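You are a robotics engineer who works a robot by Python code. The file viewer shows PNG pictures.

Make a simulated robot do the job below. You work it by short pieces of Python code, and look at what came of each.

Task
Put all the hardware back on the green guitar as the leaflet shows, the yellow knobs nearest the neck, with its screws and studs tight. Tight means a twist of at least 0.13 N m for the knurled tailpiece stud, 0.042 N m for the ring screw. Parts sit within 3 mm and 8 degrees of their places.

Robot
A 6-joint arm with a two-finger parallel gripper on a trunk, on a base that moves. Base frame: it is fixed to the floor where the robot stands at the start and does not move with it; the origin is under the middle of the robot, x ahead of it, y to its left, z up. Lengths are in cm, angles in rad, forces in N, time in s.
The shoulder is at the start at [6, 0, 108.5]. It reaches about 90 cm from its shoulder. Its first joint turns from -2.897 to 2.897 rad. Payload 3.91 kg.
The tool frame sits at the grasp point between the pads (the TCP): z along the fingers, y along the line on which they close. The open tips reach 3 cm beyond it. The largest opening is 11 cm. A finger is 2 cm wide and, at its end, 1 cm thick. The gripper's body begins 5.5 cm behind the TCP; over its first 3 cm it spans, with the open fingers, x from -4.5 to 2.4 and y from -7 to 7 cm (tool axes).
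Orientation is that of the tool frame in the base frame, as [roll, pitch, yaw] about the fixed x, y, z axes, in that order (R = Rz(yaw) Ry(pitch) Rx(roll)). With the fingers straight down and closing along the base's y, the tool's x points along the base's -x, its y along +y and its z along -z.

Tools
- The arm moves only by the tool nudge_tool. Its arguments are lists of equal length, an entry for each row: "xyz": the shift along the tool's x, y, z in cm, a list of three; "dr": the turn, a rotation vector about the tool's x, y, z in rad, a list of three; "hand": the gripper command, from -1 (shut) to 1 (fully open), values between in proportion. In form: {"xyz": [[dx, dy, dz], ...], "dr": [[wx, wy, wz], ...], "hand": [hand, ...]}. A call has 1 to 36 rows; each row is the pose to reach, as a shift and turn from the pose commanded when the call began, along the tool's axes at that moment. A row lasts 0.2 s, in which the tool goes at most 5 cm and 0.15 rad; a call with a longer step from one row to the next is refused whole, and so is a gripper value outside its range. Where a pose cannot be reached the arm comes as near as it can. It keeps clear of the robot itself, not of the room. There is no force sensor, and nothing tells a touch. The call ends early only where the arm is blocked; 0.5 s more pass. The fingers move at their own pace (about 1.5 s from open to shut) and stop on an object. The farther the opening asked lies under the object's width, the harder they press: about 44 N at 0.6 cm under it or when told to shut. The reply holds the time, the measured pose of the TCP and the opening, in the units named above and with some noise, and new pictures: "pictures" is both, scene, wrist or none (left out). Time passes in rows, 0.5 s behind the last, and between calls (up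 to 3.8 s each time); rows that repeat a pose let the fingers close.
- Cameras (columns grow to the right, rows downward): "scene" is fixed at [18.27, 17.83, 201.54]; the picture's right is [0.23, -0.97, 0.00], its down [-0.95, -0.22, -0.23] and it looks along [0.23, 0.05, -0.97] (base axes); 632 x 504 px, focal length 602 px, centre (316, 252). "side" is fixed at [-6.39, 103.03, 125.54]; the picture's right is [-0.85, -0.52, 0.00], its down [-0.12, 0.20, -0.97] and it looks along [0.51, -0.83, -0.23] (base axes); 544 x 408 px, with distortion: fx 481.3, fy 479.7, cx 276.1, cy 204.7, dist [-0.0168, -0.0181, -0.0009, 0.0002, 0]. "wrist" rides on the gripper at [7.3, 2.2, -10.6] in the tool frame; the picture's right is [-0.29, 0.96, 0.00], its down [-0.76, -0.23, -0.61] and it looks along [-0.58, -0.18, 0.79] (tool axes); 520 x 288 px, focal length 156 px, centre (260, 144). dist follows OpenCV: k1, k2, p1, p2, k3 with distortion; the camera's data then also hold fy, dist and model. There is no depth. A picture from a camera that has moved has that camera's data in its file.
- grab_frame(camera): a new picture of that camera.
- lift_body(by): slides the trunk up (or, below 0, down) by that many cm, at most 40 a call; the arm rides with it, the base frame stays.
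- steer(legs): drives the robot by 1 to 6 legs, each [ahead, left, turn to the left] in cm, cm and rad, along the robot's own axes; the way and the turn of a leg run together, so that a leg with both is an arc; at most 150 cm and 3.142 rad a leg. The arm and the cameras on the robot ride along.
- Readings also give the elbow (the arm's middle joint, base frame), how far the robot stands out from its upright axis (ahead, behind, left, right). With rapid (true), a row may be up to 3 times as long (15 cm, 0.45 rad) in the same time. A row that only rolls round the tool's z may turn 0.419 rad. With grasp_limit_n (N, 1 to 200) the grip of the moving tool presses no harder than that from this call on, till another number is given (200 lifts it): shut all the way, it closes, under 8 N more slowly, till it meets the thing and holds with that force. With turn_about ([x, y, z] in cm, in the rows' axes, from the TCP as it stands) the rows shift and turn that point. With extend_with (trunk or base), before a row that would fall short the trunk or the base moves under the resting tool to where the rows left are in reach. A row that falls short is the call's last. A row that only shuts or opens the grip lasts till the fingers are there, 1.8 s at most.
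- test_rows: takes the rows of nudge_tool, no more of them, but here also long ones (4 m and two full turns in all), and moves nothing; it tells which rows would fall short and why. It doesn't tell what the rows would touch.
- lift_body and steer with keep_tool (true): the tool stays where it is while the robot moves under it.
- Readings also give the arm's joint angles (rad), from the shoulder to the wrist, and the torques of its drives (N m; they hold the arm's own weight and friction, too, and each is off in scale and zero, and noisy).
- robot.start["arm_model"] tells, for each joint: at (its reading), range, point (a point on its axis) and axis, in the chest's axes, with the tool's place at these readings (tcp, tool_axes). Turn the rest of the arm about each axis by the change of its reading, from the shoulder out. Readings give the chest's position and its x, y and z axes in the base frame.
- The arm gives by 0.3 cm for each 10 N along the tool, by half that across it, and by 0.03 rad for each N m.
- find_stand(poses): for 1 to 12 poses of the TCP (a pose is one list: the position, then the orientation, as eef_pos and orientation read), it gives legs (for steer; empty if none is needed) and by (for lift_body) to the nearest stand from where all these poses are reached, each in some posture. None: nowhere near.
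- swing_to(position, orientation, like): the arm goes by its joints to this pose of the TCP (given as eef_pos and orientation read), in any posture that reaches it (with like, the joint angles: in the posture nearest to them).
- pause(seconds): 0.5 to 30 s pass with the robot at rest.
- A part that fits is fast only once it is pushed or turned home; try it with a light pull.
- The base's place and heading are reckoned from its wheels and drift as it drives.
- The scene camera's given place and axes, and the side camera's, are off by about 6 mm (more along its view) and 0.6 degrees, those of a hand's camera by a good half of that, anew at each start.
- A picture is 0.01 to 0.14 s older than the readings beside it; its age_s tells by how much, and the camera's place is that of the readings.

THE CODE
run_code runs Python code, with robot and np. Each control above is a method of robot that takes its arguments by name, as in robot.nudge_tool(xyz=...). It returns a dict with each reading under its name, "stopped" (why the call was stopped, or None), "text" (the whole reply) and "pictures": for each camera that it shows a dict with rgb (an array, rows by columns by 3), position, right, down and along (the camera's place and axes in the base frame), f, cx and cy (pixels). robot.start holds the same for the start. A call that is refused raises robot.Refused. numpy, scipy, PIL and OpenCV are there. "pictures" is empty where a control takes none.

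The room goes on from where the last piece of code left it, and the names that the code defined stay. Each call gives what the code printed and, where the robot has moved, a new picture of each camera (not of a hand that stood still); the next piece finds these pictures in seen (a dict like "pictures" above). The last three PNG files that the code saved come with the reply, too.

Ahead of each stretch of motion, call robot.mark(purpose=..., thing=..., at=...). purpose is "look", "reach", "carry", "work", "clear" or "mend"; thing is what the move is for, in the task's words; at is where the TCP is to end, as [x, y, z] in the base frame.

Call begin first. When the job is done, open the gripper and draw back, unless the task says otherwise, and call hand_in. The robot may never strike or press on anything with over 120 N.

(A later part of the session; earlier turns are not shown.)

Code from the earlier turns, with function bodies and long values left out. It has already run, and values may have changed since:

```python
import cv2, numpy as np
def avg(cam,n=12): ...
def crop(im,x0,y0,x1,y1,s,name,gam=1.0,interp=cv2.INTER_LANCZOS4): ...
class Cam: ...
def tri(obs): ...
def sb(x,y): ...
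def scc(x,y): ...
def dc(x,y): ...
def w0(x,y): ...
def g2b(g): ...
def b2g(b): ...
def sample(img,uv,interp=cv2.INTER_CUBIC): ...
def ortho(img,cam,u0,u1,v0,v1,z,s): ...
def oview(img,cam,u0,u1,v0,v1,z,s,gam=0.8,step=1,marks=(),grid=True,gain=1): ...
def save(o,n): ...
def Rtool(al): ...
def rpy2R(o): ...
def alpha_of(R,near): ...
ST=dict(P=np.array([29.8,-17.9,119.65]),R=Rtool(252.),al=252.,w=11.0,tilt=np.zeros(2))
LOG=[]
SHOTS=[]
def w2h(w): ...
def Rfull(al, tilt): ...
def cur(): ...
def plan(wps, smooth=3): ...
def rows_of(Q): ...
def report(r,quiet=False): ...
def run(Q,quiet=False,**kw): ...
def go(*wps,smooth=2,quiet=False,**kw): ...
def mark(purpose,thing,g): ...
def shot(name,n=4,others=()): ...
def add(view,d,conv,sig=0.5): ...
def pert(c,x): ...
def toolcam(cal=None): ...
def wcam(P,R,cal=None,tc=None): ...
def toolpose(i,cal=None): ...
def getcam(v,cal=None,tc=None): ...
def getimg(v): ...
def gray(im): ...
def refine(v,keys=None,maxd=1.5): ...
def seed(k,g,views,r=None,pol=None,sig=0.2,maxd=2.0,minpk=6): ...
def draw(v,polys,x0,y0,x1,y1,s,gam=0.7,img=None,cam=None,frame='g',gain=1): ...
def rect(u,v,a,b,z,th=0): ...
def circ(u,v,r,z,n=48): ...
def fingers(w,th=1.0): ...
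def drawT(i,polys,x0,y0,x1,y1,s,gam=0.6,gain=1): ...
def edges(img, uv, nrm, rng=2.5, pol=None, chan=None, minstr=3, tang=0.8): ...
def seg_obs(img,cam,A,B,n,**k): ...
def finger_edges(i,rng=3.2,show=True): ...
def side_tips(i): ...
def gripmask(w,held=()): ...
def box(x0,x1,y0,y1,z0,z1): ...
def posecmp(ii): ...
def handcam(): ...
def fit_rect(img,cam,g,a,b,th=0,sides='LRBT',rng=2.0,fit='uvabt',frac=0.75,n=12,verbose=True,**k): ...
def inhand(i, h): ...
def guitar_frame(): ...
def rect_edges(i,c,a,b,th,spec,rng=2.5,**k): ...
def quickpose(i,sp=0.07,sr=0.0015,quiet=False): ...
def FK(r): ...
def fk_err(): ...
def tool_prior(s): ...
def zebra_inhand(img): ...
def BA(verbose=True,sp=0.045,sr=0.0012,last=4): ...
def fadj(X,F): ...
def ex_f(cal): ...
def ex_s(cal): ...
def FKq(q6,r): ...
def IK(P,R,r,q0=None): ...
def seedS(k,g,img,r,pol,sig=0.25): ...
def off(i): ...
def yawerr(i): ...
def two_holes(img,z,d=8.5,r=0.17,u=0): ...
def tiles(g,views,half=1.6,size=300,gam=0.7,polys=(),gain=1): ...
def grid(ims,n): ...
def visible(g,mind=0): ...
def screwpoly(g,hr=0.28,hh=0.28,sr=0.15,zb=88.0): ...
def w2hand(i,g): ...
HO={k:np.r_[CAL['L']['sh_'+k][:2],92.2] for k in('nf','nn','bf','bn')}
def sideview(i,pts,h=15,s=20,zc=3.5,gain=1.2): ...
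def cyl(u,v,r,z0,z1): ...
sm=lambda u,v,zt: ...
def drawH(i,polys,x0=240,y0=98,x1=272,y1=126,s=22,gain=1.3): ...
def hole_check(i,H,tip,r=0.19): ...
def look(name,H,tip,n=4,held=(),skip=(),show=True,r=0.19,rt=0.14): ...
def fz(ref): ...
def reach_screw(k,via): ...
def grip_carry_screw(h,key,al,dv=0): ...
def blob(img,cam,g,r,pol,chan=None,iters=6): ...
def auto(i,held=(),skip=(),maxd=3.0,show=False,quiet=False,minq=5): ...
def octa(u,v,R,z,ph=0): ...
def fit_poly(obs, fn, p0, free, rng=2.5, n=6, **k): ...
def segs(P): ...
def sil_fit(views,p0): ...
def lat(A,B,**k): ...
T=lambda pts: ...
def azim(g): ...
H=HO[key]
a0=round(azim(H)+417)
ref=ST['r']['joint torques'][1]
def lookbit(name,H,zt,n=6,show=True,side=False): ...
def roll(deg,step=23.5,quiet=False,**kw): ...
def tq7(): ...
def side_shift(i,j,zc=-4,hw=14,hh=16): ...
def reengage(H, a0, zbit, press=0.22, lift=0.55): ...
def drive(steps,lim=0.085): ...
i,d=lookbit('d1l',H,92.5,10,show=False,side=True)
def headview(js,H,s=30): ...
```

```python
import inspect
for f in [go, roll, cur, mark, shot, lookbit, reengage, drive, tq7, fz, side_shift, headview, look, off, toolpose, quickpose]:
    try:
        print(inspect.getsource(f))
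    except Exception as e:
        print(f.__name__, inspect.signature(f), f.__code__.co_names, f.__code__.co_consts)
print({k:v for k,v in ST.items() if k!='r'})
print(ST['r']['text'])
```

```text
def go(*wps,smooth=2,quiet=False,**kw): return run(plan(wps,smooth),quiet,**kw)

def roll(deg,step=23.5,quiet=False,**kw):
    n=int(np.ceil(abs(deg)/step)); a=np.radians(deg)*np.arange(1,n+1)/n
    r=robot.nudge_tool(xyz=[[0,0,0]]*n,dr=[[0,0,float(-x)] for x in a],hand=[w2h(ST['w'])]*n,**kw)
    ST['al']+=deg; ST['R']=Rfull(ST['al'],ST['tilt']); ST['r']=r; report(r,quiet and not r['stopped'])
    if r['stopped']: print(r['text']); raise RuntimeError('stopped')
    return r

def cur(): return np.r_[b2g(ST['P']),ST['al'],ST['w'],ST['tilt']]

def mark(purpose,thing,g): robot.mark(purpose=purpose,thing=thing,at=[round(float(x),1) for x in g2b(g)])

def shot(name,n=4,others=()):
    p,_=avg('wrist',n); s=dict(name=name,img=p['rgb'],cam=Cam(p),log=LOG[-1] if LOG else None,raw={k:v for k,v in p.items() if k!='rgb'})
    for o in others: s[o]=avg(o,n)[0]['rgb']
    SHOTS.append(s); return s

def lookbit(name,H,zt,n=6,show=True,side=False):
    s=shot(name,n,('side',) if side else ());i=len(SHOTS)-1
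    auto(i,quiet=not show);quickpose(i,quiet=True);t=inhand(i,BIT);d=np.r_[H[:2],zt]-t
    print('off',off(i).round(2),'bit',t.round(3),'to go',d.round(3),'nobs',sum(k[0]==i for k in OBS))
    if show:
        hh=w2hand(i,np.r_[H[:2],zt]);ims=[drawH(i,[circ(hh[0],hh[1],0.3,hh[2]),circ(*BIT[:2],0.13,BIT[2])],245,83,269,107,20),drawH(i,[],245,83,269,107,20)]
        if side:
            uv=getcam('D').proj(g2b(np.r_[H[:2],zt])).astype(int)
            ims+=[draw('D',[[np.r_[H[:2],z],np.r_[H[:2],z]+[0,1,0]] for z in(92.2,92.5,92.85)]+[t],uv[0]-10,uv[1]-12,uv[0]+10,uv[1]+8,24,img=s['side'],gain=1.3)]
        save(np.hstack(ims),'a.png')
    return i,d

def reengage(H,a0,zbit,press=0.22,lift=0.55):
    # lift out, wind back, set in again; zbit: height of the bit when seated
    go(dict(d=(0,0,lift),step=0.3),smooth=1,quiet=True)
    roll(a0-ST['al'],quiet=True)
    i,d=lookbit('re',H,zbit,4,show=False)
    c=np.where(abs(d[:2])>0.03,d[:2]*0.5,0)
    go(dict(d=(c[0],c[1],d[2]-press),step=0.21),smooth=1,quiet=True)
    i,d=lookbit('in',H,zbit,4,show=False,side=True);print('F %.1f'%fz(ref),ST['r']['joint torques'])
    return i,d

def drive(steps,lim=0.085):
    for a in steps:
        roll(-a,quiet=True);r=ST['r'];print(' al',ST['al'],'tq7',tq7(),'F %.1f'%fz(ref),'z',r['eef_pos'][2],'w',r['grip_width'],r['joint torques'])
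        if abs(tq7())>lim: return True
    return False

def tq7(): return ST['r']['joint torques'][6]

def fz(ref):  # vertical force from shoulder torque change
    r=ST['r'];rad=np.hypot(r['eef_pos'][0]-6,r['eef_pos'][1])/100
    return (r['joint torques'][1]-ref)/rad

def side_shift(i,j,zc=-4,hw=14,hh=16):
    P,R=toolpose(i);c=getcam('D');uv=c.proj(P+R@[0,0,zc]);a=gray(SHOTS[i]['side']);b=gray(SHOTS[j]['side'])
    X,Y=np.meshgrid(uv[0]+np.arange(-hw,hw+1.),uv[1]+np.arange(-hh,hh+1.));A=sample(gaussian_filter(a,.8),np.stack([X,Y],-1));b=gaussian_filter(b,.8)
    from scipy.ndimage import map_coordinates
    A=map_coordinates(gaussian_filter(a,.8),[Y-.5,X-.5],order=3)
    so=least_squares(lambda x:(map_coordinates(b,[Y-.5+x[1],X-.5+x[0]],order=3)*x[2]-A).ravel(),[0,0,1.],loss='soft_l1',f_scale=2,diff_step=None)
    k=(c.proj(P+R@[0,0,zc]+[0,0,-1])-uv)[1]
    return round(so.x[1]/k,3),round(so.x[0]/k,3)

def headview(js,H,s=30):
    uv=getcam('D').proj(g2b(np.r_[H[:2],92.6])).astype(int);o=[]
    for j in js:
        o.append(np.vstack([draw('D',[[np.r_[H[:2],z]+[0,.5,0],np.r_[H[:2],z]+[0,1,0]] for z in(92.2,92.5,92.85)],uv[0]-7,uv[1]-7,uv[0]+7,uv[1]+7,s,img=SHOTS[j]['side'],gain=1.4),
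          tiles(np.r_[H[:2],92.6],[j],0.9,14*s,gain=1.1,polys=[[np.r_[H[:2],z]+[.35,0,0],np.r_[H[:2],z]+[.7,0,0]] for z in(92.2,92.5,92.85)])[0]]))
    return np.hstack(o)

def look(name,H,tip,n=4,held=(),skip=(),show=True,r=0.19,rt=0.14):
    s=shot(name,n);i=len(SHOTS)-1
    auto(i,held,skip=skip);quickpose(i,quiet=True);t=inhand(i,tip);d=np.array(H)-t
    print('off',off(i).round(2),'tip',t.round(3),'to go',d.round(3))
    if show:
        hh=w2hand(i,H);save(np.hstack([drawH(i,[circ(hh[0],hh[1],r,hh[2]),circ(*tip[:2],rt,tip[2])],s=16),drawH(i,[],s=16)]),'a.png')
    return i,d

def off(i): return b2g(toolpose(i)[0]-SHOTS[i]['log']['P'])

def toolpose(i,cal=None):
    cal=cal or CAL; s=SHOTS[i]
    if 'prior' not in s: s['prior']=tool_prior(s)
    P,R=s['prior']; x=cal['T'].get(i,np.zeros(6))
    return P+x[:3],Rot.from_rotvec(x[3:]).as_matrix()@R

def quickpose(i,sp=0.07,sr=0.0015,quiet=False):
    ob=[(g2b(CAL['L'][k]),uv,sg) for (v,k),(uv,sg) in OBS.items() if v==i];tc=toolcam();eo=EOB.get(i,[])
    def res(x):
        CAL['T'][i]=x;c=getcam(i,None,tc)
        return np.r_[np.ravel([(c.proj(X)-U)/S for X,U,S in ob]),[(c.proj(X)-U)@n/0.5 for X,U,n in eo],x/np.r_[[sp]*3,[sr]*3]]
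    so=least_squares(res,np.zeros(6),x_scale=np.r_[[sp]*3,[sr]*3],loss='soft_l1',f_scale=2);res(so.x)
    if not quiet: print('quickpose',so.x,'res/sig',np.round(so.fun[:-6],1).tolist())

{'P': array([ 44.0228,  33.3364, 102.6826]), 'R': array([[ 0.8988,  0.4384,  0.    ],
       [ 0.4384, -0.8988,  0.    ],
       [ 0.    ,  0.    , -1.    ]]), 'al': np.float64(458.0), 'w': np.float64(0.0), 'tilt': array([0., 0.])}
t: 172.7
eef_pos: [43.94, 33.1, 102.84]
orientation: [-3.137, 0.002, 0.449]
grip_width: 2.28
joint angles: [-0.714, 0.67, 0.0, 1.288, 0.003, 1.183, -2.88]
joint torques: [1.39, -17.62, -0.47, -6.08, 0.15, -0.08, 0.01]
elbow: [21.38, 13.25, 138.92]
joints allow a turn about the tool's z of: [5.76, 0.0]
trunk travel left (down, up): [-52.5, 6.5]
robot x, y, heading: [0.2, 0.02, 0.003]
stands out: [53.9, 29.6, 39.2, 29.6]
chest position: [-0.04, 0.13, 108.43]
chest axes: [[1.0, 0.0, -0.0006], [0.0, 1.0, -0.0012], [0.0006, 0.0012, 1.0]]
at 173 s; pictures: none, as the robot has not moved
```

```python
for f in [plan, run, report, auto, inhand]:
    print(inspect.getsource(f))
save(headview([66,74,76,78],H,24),'a.png')
```

```text
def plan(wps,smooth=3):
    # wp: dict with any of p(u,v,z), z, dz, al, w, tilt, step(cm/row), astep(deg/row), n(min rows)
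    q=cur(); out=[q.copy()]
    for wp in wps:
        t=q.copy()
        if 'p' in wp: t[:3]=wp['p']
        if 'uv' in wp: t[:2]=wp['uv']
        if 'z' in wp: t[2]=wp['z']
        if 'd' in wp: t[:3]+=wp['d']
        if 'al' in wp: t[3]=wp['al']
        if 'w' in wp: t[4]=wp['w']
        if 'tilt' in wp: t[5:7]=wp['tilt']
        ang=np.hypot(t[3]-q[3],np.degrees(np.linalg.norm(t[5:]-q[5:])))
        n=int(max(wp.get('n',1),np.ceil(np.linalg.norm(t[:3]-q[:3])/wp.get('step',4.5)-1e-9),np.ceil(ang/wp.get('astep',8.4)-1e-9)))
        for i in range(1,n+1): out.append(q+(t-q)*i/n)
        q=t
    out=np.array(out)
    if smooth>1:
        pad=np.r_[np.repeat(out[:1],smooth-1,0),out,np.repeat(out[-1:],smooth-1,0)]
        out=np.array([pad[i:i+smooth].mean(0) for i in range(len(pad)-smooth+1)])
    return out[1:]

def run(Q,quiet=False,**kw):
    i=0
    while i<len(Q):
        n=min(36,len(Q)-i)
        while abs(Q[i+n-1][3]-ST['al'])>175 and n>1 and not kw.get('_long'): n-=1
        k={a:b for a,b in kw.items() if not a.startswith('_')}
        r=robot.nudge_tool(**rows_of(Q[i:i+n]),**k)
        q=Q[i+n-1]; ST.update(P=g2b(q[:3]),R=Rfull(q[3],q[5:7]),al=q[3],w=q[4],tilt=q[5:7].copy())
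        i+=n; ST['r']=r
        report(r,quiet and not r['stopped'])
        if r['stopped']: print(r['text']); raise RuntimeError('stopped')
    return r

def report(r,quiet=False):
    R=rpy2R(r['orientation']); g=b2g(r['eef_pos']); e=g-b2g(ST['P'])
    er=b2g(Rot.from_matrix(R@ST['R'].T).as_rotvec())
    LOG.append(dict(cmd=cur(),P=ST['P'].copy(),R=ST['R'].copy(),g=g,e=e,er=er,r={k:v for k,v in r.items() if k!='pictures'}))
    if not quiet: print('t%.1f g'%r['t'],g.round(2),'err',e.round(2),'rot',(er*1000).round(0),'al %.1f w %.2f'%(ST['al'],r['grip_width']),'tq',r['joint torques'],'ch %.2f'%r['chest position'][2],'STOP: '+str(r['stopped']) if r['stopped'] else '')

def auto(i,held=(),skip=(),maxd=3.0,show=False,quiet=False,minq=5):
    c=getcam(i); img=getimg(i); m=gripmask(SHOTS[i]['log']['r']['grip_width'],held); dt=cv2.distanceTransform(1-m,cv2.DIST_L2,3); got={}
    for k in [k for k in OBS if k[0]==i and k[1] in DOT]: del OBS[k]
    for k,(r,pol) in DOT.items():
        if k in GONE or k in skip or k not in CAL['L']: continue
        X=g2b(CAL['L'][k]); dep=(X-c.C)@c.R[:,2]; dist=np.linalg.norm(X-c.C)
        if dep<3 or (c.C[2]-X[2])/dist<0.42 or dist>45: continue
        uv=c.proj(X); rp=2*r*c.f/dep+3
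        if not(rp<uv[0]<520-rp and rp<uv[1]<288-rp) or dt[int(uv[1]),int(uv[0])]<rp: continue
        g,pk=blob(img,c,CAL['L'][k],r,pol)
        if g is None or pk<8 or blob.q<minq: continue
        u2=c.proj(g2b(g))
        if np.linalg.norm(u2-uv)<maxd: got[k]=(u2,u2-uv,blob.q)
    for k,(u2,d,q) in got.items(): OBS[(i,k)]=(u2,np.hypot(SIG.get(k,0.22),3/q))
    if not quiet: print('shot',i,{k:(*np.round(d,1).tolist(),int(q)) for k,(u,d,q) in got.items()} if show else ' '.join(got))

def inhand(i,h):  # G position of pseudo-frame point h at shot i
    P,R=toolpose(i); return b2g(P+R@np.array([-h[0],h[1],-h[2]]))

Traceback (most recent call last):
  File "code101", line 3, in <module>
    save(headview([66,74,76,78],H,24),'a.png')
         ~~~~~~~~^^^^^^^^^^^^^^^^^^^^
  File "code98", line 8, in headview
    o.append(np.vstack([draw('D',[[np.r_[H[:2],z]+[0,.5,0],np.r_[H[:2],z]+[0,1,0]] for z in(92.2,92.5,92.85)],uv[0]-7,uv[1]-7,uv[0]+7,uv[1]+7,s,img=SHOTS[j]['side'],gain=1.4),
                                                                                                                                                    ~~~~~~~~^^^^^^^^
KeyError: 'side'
at 173 s; pictures: none, as the robot has not moved
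```

```python
js=[j for j in range(60,79) if 'side' in SHOTS[j]];print([(j,SHOTS[j]['name'],SHOTS[j]['log']['cmd'].round(2).tolist()) for j in js])
save(headview([js[-5],js[-3],js[-2],js[-1]],H,24),'a.png')
```

```text
[(62, 's4e', [-25.91, 42.99, 97.78, 450.0, 1.6, 0.0, 0.0]), (63, 'sd1', [0.1, 60.4, 102.0, 293.1, 4.0, 0.0, 0.02]), (64, 'sd2', [-0.18, 60.41, 96.0, 292.95, 3.2, 0.0, 0.02]), (65, 'sd3', [-0.51, 60.1, 105.0, 292.95, 0.0, 0.0, 0.0]), (66, 'd1a', [-18.06, 52.13, 102.85, 458.0, 0.0, 0.0, 0.0]), (67, 'd1b', [-18.06, 52.15, 102.35, 458.0, 0.0, 0.0, 0.0]), (69, 'd1d', [-18.06, 52.15, 102.15, 338.0, 0.0, 0.0, 0.0]), (70, 'd1e', [-18.06, 52.15, 102.05, 128.0, 0.0, 0.0, 0.0]), (72, 'd1g', [-18.11, 52.15, 101.98, 458.0, 0.0, 0.0, 0.0]), (73, 'd1h', [-18.1, 52.17, 101.9, 128.0, 0.0, 0.0, 0.0]), (75, 'in', [-18.1, 52.17, 101.88, 458.0, 0.0, 0.0, 0.0]), (76, 'd1j', [-18.1, 52.17, 101.88, 388.0, 0.0, 0.0, 0.0]), (77, 'd1k', [-18.1, 52.17, 101.88, 128.0, 0.0, 0.0, 0.0]), (78, 'd1l', [-18.1, 52.17, 102.68, 458.0, 0.0, 0.0, 0.0])]
at 173 s; pictures: a.png
```

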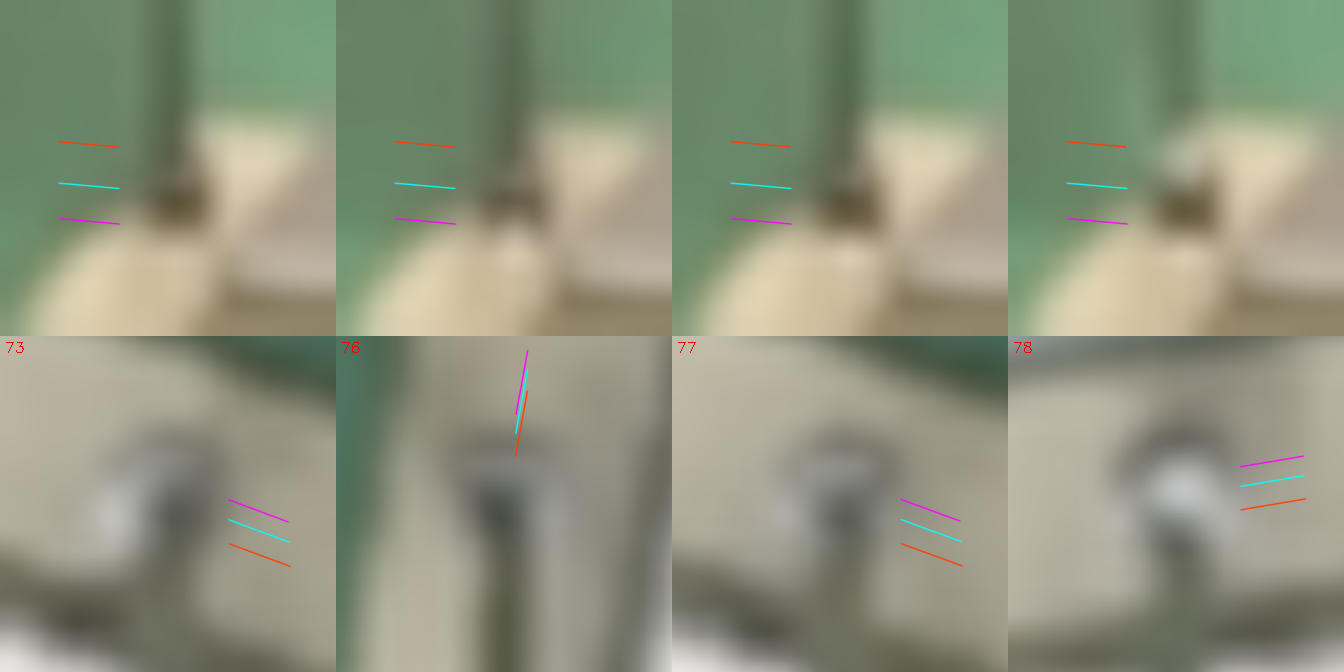

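```python
for k in range(3):
    r=robot.grab_frame(camera='wrist');print([ (a,b) for a,b in r.items() if a not in('pictures',)])
print([ (round(l['cmd'][3]),round(l['cmd'][2],2),l['r']['joint torques'][6],l['r']['joint angles'][6]) for l in LOG[-30:]])
```

```text
[('stopped', None), ('text', 'taken'), ('taken', '')]
[('stopped', None), ('text', 'taken'), ('taken', '')]
[('stopped', None), ('text', 'taken'), ('taken', '')]
[(293, np.float64(102.0), -0.02, -0.398), (293, np.float64(96.0), 0.04, -0.386), (293, np.float64(96.0), 0.0, -0.386), (293, np.float64(105.0), 0.04, -0.356), (458, np.float64(102.85), 0.07, -2.873), (458, np.float64(102.35), -0.01, -2.875), (458, np.float64(102.15), 0.03, -2.875), (338, np.float64(102.15), -0.02, -0.789), (338, np.float64(102.05), 0.04, -0.789), (128, np.float64(102.05), 0.04, 2.883), (128, np.float64(102.6), 0.07, 2.878), (458, np.float64(102.6), 0.03, -2.88), (458, np.float64(101.98), 0.05, -2.871), (458, np.float64(101.9), -0.02, -2.875), (338, np.float64(101.9), 0.01, -0.782), (268, np.float64(101.9), 0.04, 0.436), (221, np.float64(101.9), 0.02, 1.262), (174, np.float64(101.9), 0.02, 2.08), (128, np.float64(101.9), 0.04, 2.876), (128, np.float64(102.45), -0.04, 2.878), (458, np.float64(102.45), 0.01, -2.875), (458, np.float64(101.88), 0.02, -2.875), (423, np.float64(101.88), 0.0, -2.267), (388, np.float64(101.88), 0.0, -1.658), (318, np.float64(101.88), 0.04, -0.435), (248, np.float64(101.88), 0.04, 0.792), (188, np.float64(101.88), 0.05, 1.833), (128, np.float64(101.88), 0.03, 2.882), (128, np.float64(102.68), 0.02, 2.882), (458, np.float64(102.68), 0.01, -2.88)]
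at 173 s; pictures: none, as the robot has not moved
```

```python
mark('work','ring screw',np.r_[H[:2],102.1])
go(dict(z=101.85,step=0.28),smooth=1)
i,d=lookbit('in',H,92.36,4,show=False,side=True);print('F %.1f'%fz(ref))
hit=drive([70,70])
j,d=lookbit('t',H,92.36,4,show=False,side=True)
if not hit: hit=drive([47,47,48,48])
k,d=lookbit('t',H,92.36,4,show=False,side=True)
print(hit,side_shift(77,k) if ST['al']==128 else '')
save(headview([77,i,j,k],H,24),'a.png')
```

```text
t173.5 g [-17.96  52.01 102.21] err [ 0.15 -0.16  0.36] rot [-3.  2.  1.] al 458.0 w 2.28 tq [0.67, -14.55, -0.38, -5.25, 0.02, -0.03, -0.03] ch 108.45 
off [ 0.12 -0.1   0.27] bit [-18.007  52.041  92.366] to go [ 0.006  0.025 -0.006] nobs 14
F 5.2
 al 388.0 tq7 0.04 F 3.8 z 102.2 w 2.28 [0.65, -15.25, -0.37, -4.77, -0.03, -0.15, 0.04]
 al 318.0 tq7 0.05 F 4.7 z 102.05 w 2.28 [0.72, -14.82, -0.35, -4.99, 0.03, -0.02, 0.05]
off [ 0.07 -0.06  0.26] bit [-17.996  52.132  92.357] to go [-0.005 -0.066  0.003] nobs 15
 al 271.0 tq7 0.03 F 4.4 z 102.04 w 2.28 [0.76, -14.97, -0.38, -4.86, 0.15, -0.11, 0.03]
 al 224.0 tq7 0.0 F 4.9 z 102.03 w 2.28 [0.13, -14.7, -0.36, -5.36, 0.12, -0.05, 0.0]
 al 176.0 tq7 -0.01 F 3.6 z 102.05 w 2.28 [0.67, -15.35, -0.47, -4.89, 0.34, -0.25, -0.01]
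 al 128.0 tq7 0.03 F 3.5 z 102.04 w 2.28 [0.57, -15.42, -0.41, -4.93, 0.48, -0.36, 0.03]
off [ 0.1  -0.1   0.22] bit [-17.975  52.038  92.317] to go [-0.026  0.028  0.043] nobs 11
False (np.float64(0.133), np.float64(0.004))
at 179 s; pictures: scene, wrist, side, a.png
```

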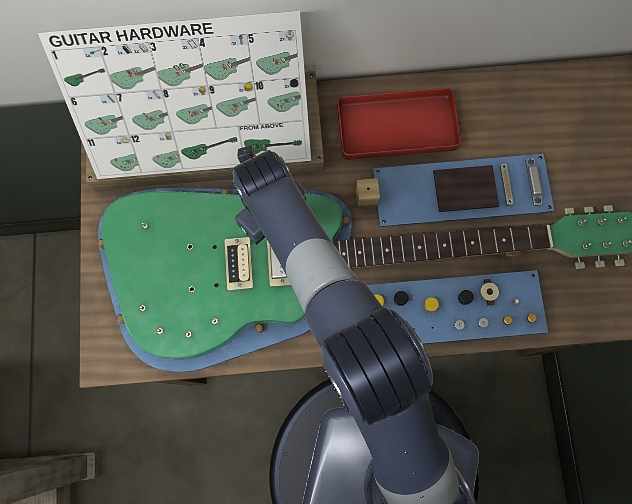

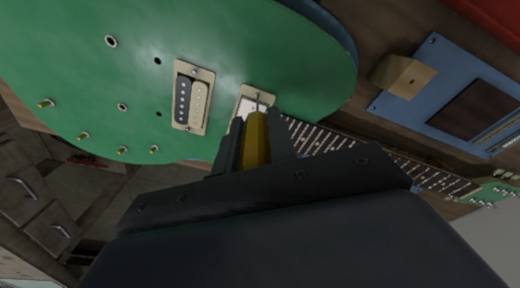

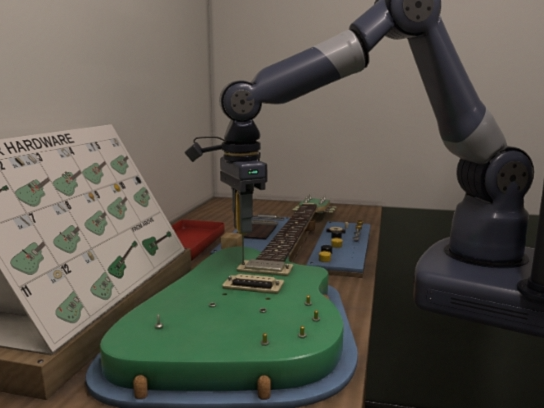

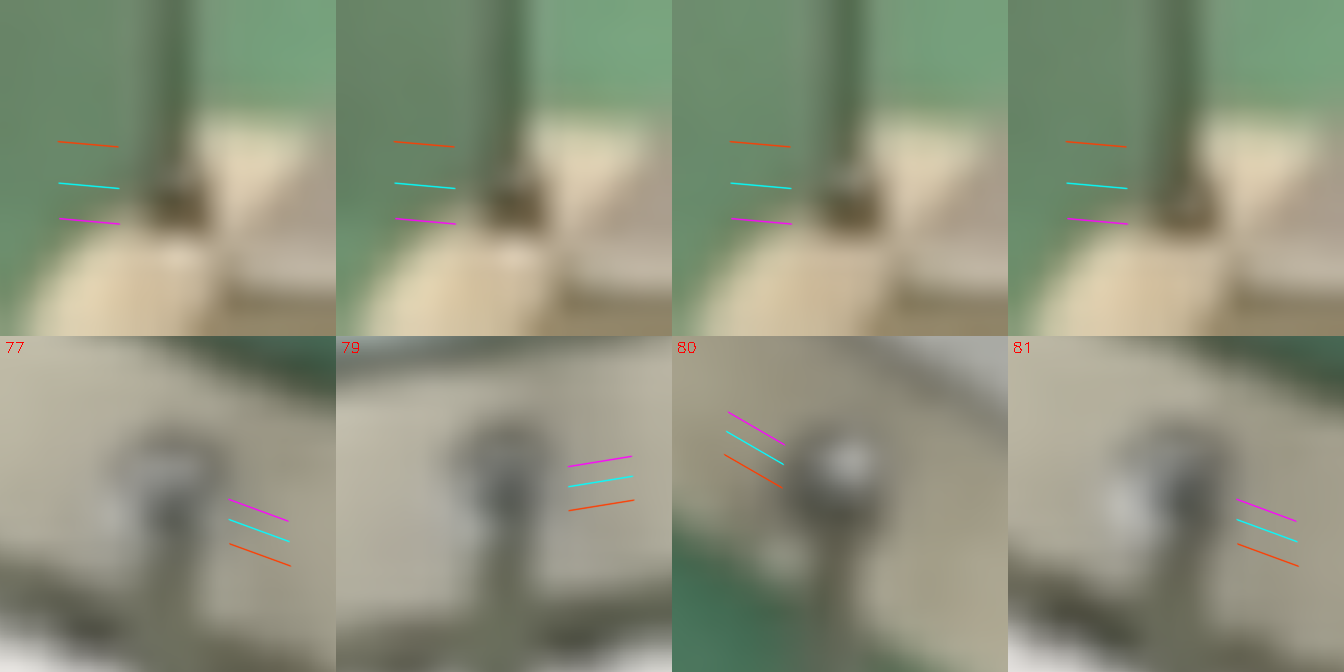

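```python
def stroke(H,aS,zbit,steps,press=0.3,lift=0.8,lim=0.085):
    # lift out, wind back to aS, set the bit in (zbit: seated height), turn on
    go(dict(d=(0,0,lift),step=0.4),smooth=1,quiet=True)
    roll(aS-ST['al'],quiet=True)
    i,d=lookbit('re',H,zbit,4,show=False)
    c=np.where(abs(d[:2])>0.04,d[:2]*0.5,0)
    go(dict(d=(c[0],c[1],d[2]-press),step=0.34),smooth=1,quiet=True)
    i,d=lookbit('in',H,zbit,4,show=False,side=True);print('F %.1f'%fz(ref),ST['r']['joint torques'])
    hit=drive(steps,lim)
    k,d=lookbit('end',H,zbit,4,show=False,side=True)
    return hit,i,k
kprev=k
hit,i,k=stroke(H,428,92.32,[47,47,47,47,47,65],press=0.2)
print(hit,cur(),side_shift(kprev,k) if ST['al']==128 else '')
save(headview([kprev,i,k],H,24),'a.png')
```

```text
off [ 0.13 -0.14  0.06] bit [-17.961  52.005  92.959] to go [-0.04   0.061 -0.639] nobs 4
off [ 0.08 -0.09  0.25] bit [-18.018  52.042  92.308] to go [0.017 0.024 0.012] nobs 4
F 5.5 [0.57, -14.39, -0.35, -5.39, -0.12, -0.41, -0.01]
 al 381.0 tq7 0.01 F 2.7 z 102.07 w 2.28 [1.48, -15.82, -0.44, -6.28, -0.19, -0.47, 0.01]
 al 334.0 tq7 0.03 F 4.7 z 102.06 w 2.28 [1.76, -14.8, -0.49, -5.66, -0.07, -0.45, 0.03]
 al 287.0 tq7 0.05 F 4.7 z 102.06 w 2.28 [1.44, -14.8, -0.28, -5.44, 0.0, -0.33, 0.05]
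 al 240.0 tq7 0.05 F 3.4 z 102.01 w 2.28 [0.8, -15.47, -0.4, -4.83, 0.3, -0.34, 0.05]
 al 193.0 tq7 0.03 F 3.4 z 102.01 w 2.28 [0.53, -15.47, -0.36, -5.09, 0.69, -0.48, 0.03]
 al 128.0 tq7 0.02 F 3.4 z 102.0 w 2.28 [0.6, -15.47, -0.33, -5.82, 0.3, -0.95, 0.02]
off [ 0.08 -0.11  0.22] bit [-17.979  52.03   92.28 ] to go [-0.021  0.036  0.04 ] nobs 11
False [-18.1211  52.2001 101.8114 128.       0.       0.       0.    ] (np.float64(0.019), np.float64(-0.047))
at 189 s; pictures: scene, wrist, side, a.png
```

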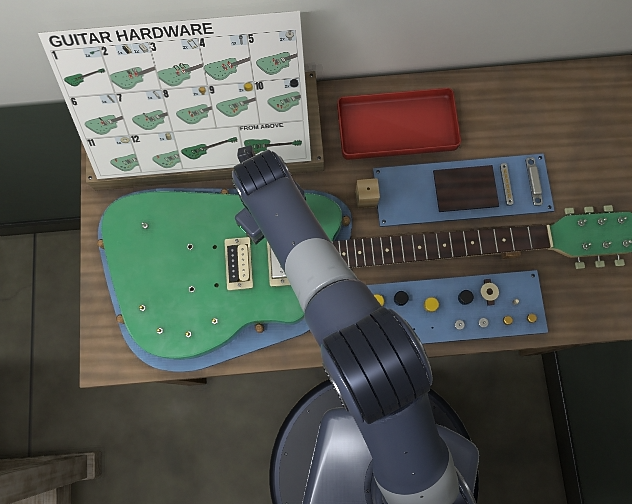

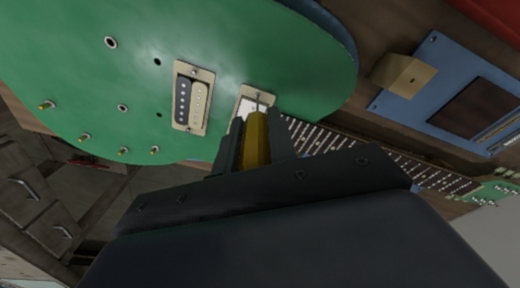

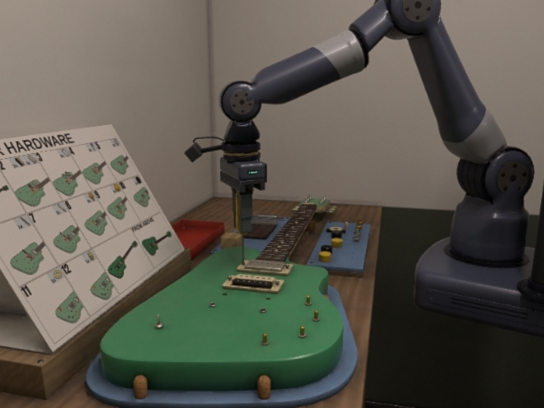

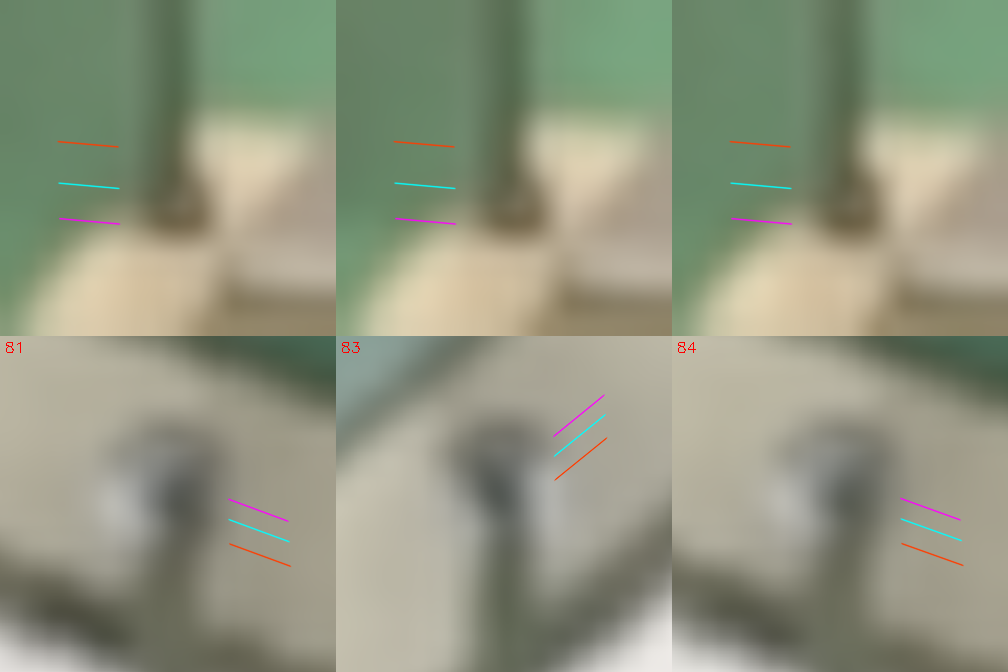

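```python
def tqavg(n=12):
    T=[];Z=[];A=[]
    for _ in range(n):
        r=robot.pause(seconds=0.5);T.append(r['joint torques']);Z.append(r['eef_pos']);A.append(r['joint angles'][6])
    T=np.array(T);print('t',r['t'],'tq',T.mean(0).round(3),'+-',(T.std(0)/np.sqrt(n-1)).round(3)[[1,6]],'pos',b2g(np.mean(Z,0)).round(3),'j7 %.4f'%np.mean(A));return T[:,6].mean()
tqavg(16)
s=shot('rest',16,('side',));k2=len(SHOTS)-1
for a in (70,73,77,81,84): print(a,side_shift(a,k2),side_shift(a,k2,zc=2))
save(headview([70,73,81,k2],H,24),'a.png')
```

```text
t 198.2 tq [  0.604 -15.161  -0.381  -5.887   0.263  -0.878   0.014] +- [0.022 0.005] pos [-18.076  52.063 102.004] j7 2.8890
70 (np.float64(0.236), np.float64(-0.149)) (np.float64(0.001), np.float64(-0.012))
73 (np.float64(0.101), np.float64(-0.096)) (np.float64(0.002), np.float64(-0.003))
77 (np.float64(0.123), np.float64(-0.04)) (np.float64(0.001), np.float64(-0.004))
81 (np.float64(0.015), np.float64(-0.055)) (np.float64(-0.0), np.float64(-0.004))
84 (np.float64(-0.002), np.float64(-0.004)) (np.float64(-0.0), np.float64(-0.001))
at 198 s; pictures: scene, wrist, side, a.png
```

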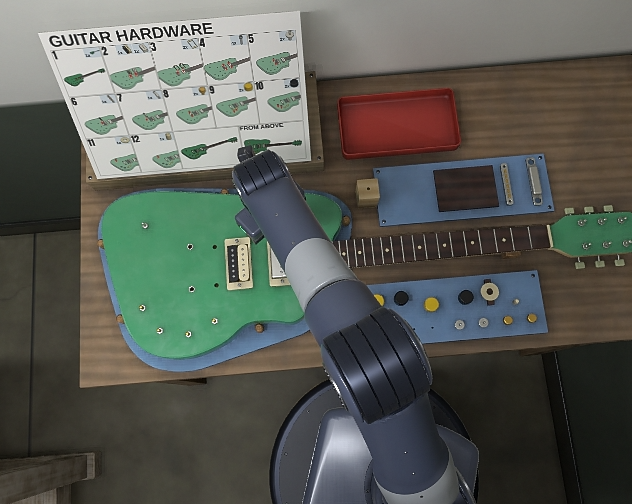

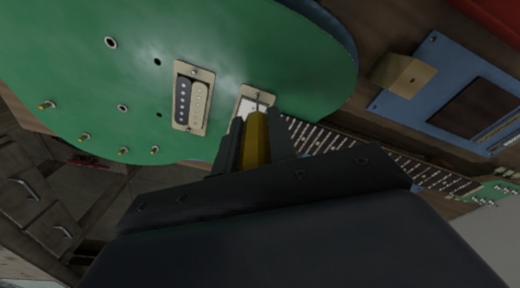

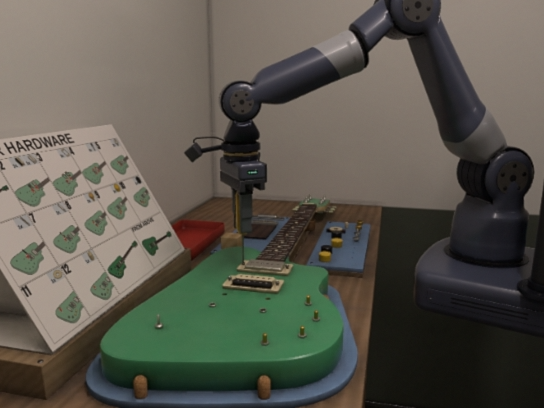

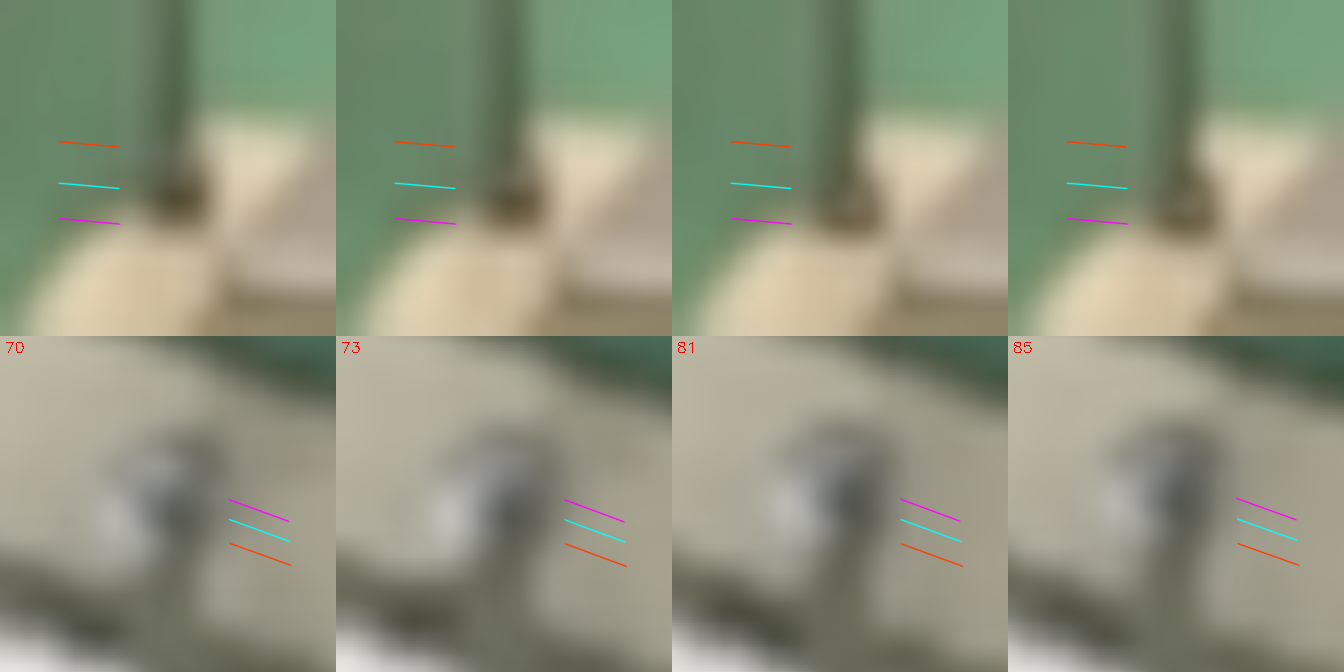

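```python
go(dict(d=(0.02,-0.03,0.87),step=0.44),smooth=1,quiet=True)
roll(428-ST['al'],quiet=True)
i,d=lookbit('re',H,92.28,24,show=False,side=True)
print([(j,SHOTS[j]['name']) for j in range(len(SHOTS)) if 'side' in SHOTS[j]])
def sv(j,Hh,s=36):
    uv=getcam('D').proj(g2b(np.r_[Hh[:2],92.6])).astype(int)
    return draw('D',[circ(Hh[0],Hh[1],0.3,z) for z in(92.2,)]+[[np.r_[Hh[:2],z]+[0,.5,0],np.r_[Hh[:2],z]+[0,1,0]] for z in(92.5,92.85)],uv[0]-5,uv[1]-5,uv[0]+5,uv[1]+6,s,img=SHOTS[j]['side'],gain=1.4)
save(np.vstack([np.hstack([sv(j,H) for j in (63,65,78,i)]),np.hstack([sv(i,HO[k]) for k in ('nf','bf','bn','nn')])]),'a.png')
```

```text
off [ 0.09 -0.06  0.02] bit [-17.992  52.105  92.953] to go [-0.009 -0.039 -0.673] nobs 4
[(0, 'start'), (1, 'a1'), (2, 'a2'), (3, 'a3'), (4, 'a4'), (5, 'g1'), (6, 'c1'), (7, 'c2'), (8, 'c3'), (9, 'c4'), (10, 'c5'), (11, 'z1'), (13, 'z2'), (14, 'z3'), (15, 'z4'), (16, 'z5'), (17, 'z6'), (18, 'z7'), (21, 'r1h'), (34, 's1d'), (35, 's1e'), (41, 's1k'), (62, 's4e'), (63, 'sd1'), (64, 'sd2'), (65, 'sd3'), (66, 'd1a'), (67, 'd1b'), (69, 'd1d'), (70, 'd1e'), (72, 'd1g'), (73, 'd1h'), (75, 'in'), (76, 'd1j'), (77, 'd1k'), (78, 'd1l'), (79, 'in'), (80, 't'), (81, 't'), (83, 'in'), (84, 'end'), (85, 'rest'), (86, 're')]
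at 202 s; pictures: scene, wrist, side, a.png
```

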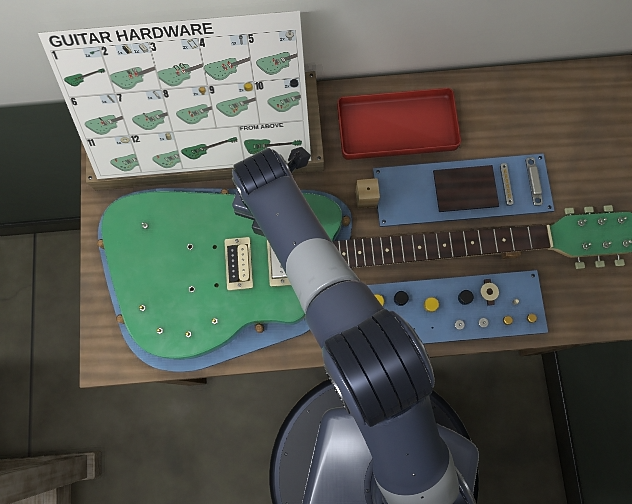

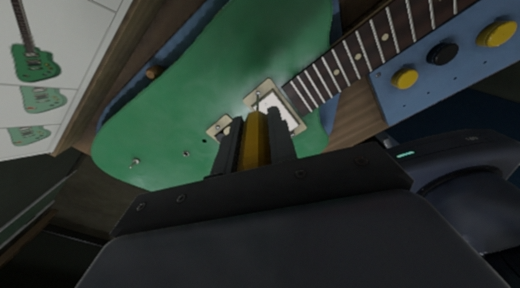

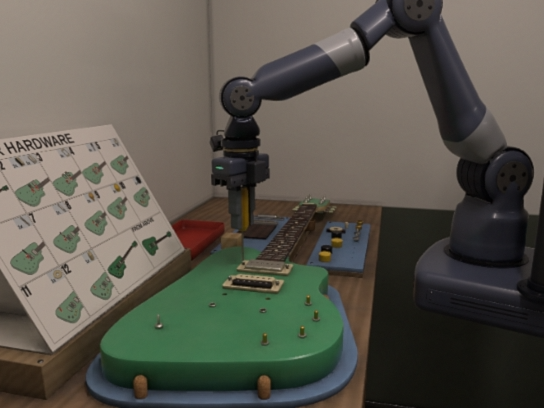

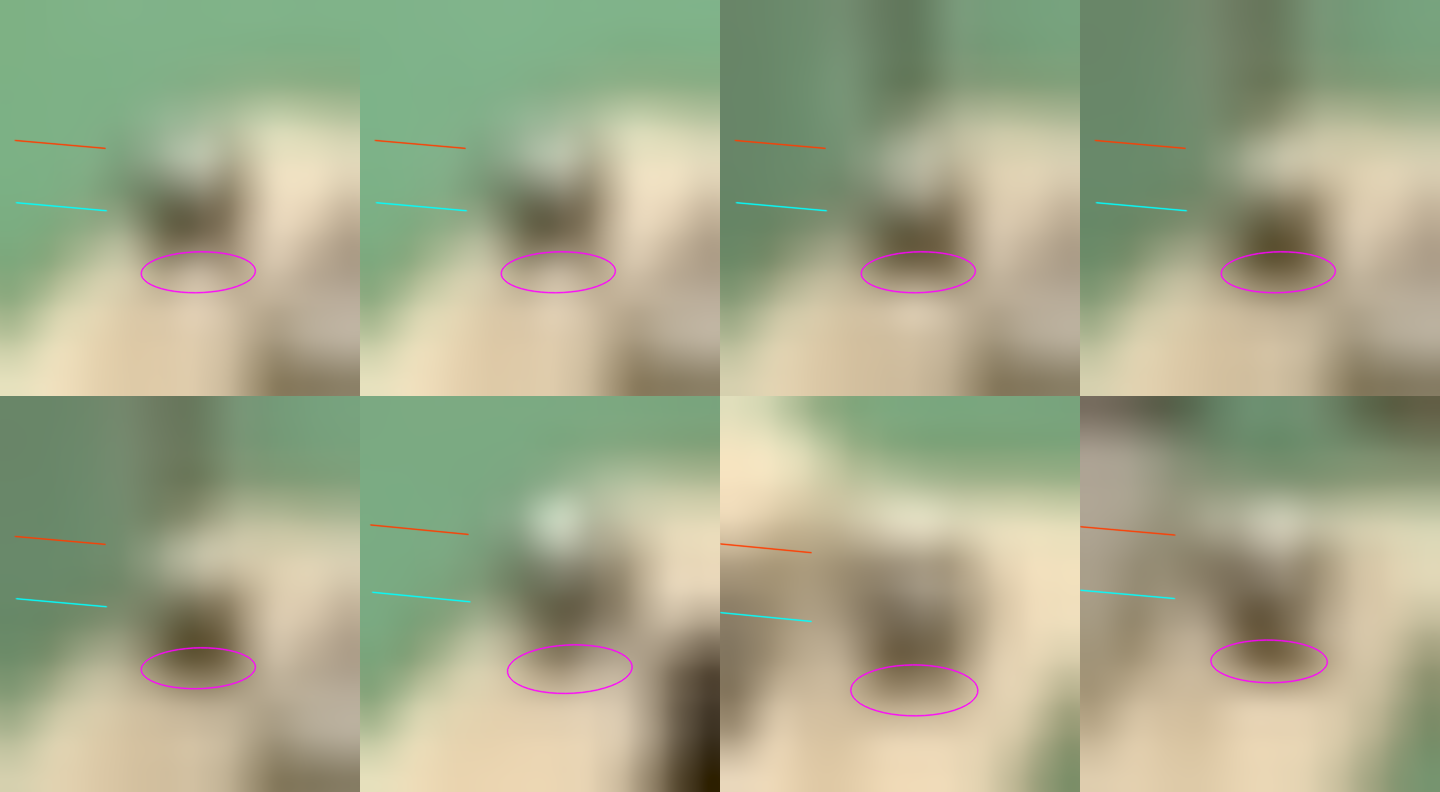

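```python
go(dict(d=(0,-0.02,-1.07),step=0.36),smooth=1)
i,d=lookbit('in',H,92.28,6,show=False,side=True);print('F %.1f'%fz(ref))
hit=drive([47,47])
tqavg(6)
j,d=lookbit('t',H,92.28,6,show=False,side=True)
```

```text
t203.0 g [-17.99  52.09 102.11] err [ 0.11 -0.06  0.5 ] rot [ 1. -3. -5.] al 428.0 w 2.28 tq [0.93, -12.69, -0.3, -4.06, 0.08, -0.14, 0.03] ch 108.45 
off [ 0.07 -0.11  0.43] bit [-18.018  52.055  92.289] to go [ 0.018  0.011 -0.009] nobs 4
F 8.9
 al 381.0 tq7 0.06 F 7.7 z 102.1 w 2.28 [0.75, -13.29, -0.39, -3.78, 0.06, -0.17, 0.06]
 al 334.0 tq7 0.04 F 8.8 z 102.01 w 2.28 [1.45, -12.75, -0.43, -4.23, 0.06, -0.47, 0.04]
t 207.8 tq [  1.16  -13.107  -0.375  -4.167  -0.013  -0.348  -0.002] +- [0.016 0.007] pos [-17.887  52.129 102.   ] j7 -0.7130
off [ 0.07 -0.02  0.44] bit [-17.997  52.125  92.304] to go [-0.004 -0.059 -0.024] nobs 14
at 208 s; pictures: scene, wrist, side
```

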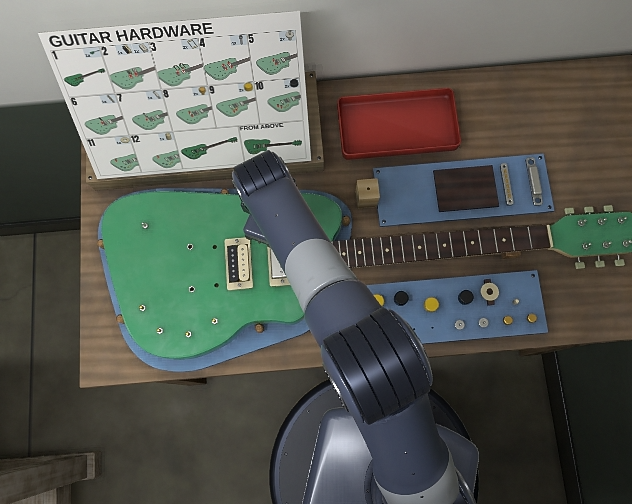

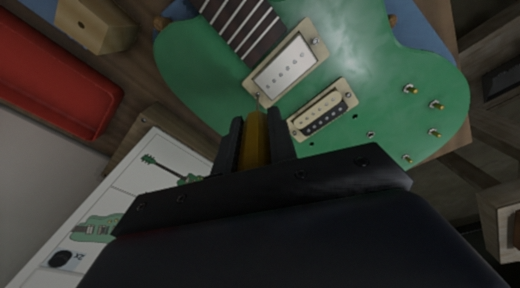

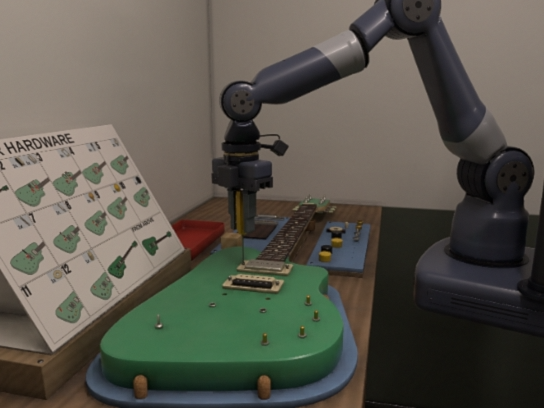

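```python
hit=drive([47,47,47,65],lim=0.12)
tqavg(6)
k,d=lookbit('end',H,92.28,16,show=False,side=True)
print(side_shift(85,k),side_shift(81,k),side_shift(85,k,zc=-8))
save(headview([73,81,85,k],H,24),'a.png')
```

```text
al 287.0 tq7 0.07 F 8.8 z 102.14 w 2.28 [1.17, -12.74, -0.41, -4.16, 0.21, -0.09, 0.07]
 al 240.0 tq7 0.05 F 8.1 z 102.13 w 2.28 [0.75, -13.08, -0.32, -3.79, 0.11, -0.26, 0.05]
 al 193.0 tq7 0.03 F 8.5 z 102.13 w 2.28 [0.19, -12.87, -0.35, -4.25, 0.2, -0.24, 0.03]
 al 128.0 tq7 0.05 F 7.2 z 102.13 w 2.28 [1.32, -13.55, -0.35, -3.62, 0.17, -0.29, 0.05]
t 214.4 tq [  1.013 -13.158  -0.393  -3.965   0.072  -0.208  -0.002] +- [0.031 0.005] pos [-17.987  52.046 102.13 ] j7 2.8800
off [ 0.1  -0.13  0.42] bit [-17.985  52.034  92.279] to go [-0.016  0.032  0.001] nobs 11
(np.float64(-0.001), np.float64(0.108)) (np.float64(0.01), np.float64(0.055)) (np.float64(-0.002), np.float64(0.106))
at 214 s; pictures: scene, wrist, side, a.png
```

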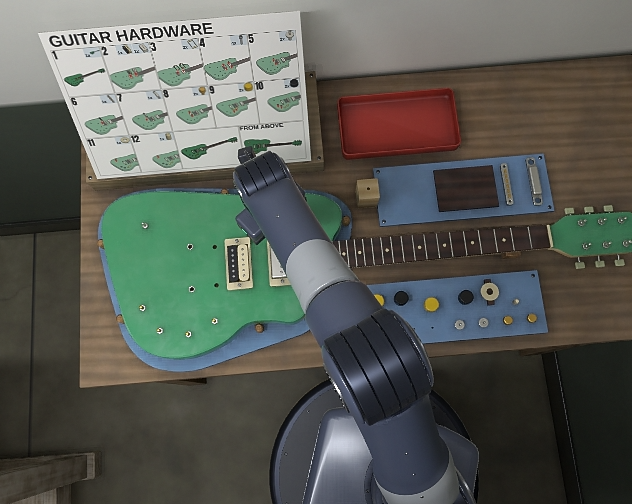

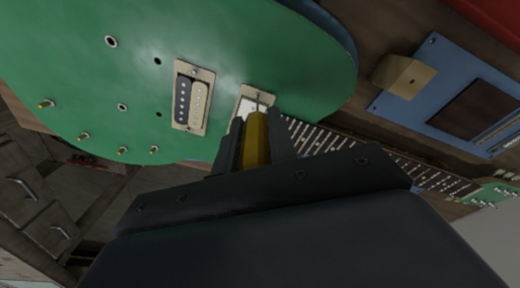

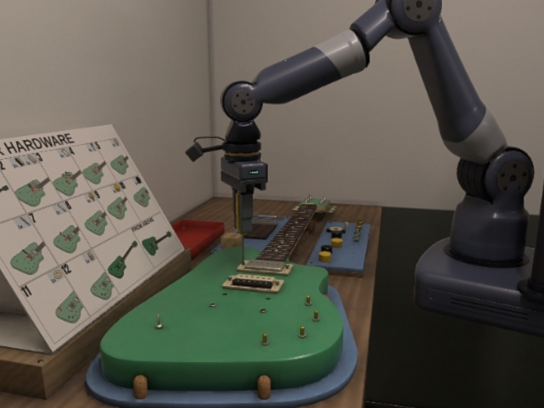

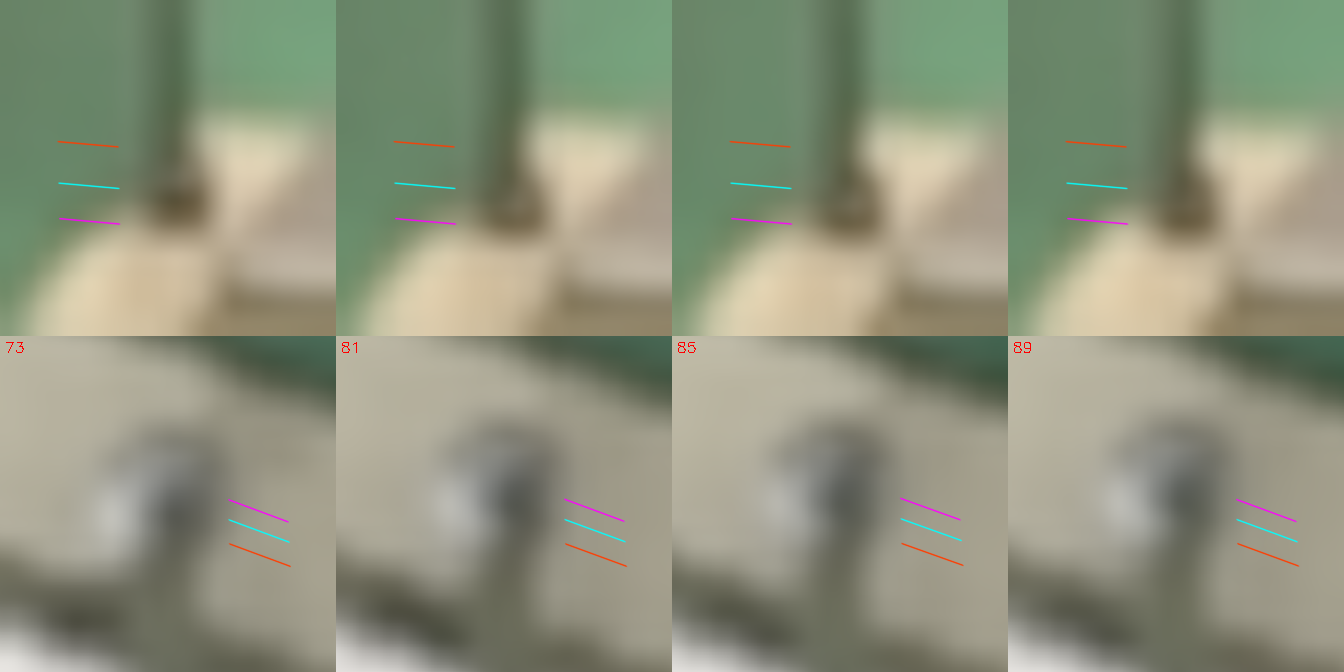

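```python
print([(round(a['cmd'][3]-b['cmd'][3]),a['r']['joint torques'][6]) for b,a in zip(LOG[:-1],LOG[1:]) if abs(a['cmd'][3]-b['cmd'][3])>20 and np.linalg.norm(a['cmd'][:3]-b['cmd'][:3])<1e-6])
go(dict(z=102.62,step=0.5),smooth=1,quiet=True)
roll(120,quiet=True)
i,d=lookbit('re',H,92.28,4,show=False)
go(dict(z=101.28,step=0.36),smooth=1)
i,d=lookbit('in',H,92.28,4,show=False,side=True);print('F %.1f'%fz(ref))
for a in (40,40,40):
    drive([a],1)
    print('   then',[robot.pause(seconds=0.5)['joint torques'][6] for _ in range(2)])
    if tq7()>0.15: break
k,d=lookbit('end',H,92.28,8,show=False,side=True)
print(side_shift(85,k))
```

```text
[(-120, -0.02), (-210, 0.04), (330, 0.03), (-120, 0.01), (-70, 0.04), (-47, 0.02), (-47, 0.02), (-46, 0.04), (330, 0.01), (-35, 0.0), (-35, 0.0), (-70, 0.04), (-70, 0.04), (-60, 0.05), (-60, 0.03), (330, 0.01), (-70, 0.04), (-70, 0.05), (-47, 0.03), (-47, 0.0), (-48, -0.01), (-48, 0.03), (300, 0.03), (-47, 0.01), (-47, 0.03), (-47, 0.05), (-47, 0.05), (-47, 0.03), (-65, 0.02), (300, -0.01), (-47, 0.06), (-47, 0.04), (-47, 0.07), (-47, 0.05), (-47, 0.03), (-65, 0.05)]
off [ 0.15 -0.08  0.08] bit [-17.961  52.06   92.954] to go [-0.04   0.006 -0.674] nobs 12
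t218.0 g [-18.03  52.03 102.12] err [ 0.08 -0.12  0.84] rot [ 3.  3. -1.] al 248.0 w 2.28 tq [1.0, -9.15, -0.36, -2.11, 0.26, -0.61, -0.01] ch 108.47 
off [ 0.15 -0.04  0.75] bit [-17.96   52.131  92.285] to go [-0.041 -0.065 -0.005] nobs 12
F 15.9
 al 208.0 tq7 0.08 F 13.6 z 102.12 w 2.28 [0.55, -10.32, -0.28, -2.02, 0.03, -0.52, 0.08]
   then [0.04, 0.01]
 al 168.0 tq7 0.07 F 14.9 z 102.13 w 2.28 [0.66, -9.67, -0.4, -2.6, 0.06, -0.33, 0.07]
   then [0.03, 0.04]
 al 128.0 tq7 0.09 F 13.3 z 102.13 w 2.28 [0.81, -10.48, -0.34, -2.17, 0.02, -0.49, 0.09]
   then [0.05, 0.04]
off [ 0.11 -0.12  0.75] bit [-17.974  52.045  92.283] to go [-0.027  0.021 -0.003] nobs 11
(np.float64(-0.001), np.float64(0.075))
at 224 s; pictures: scene, wrist, side
```

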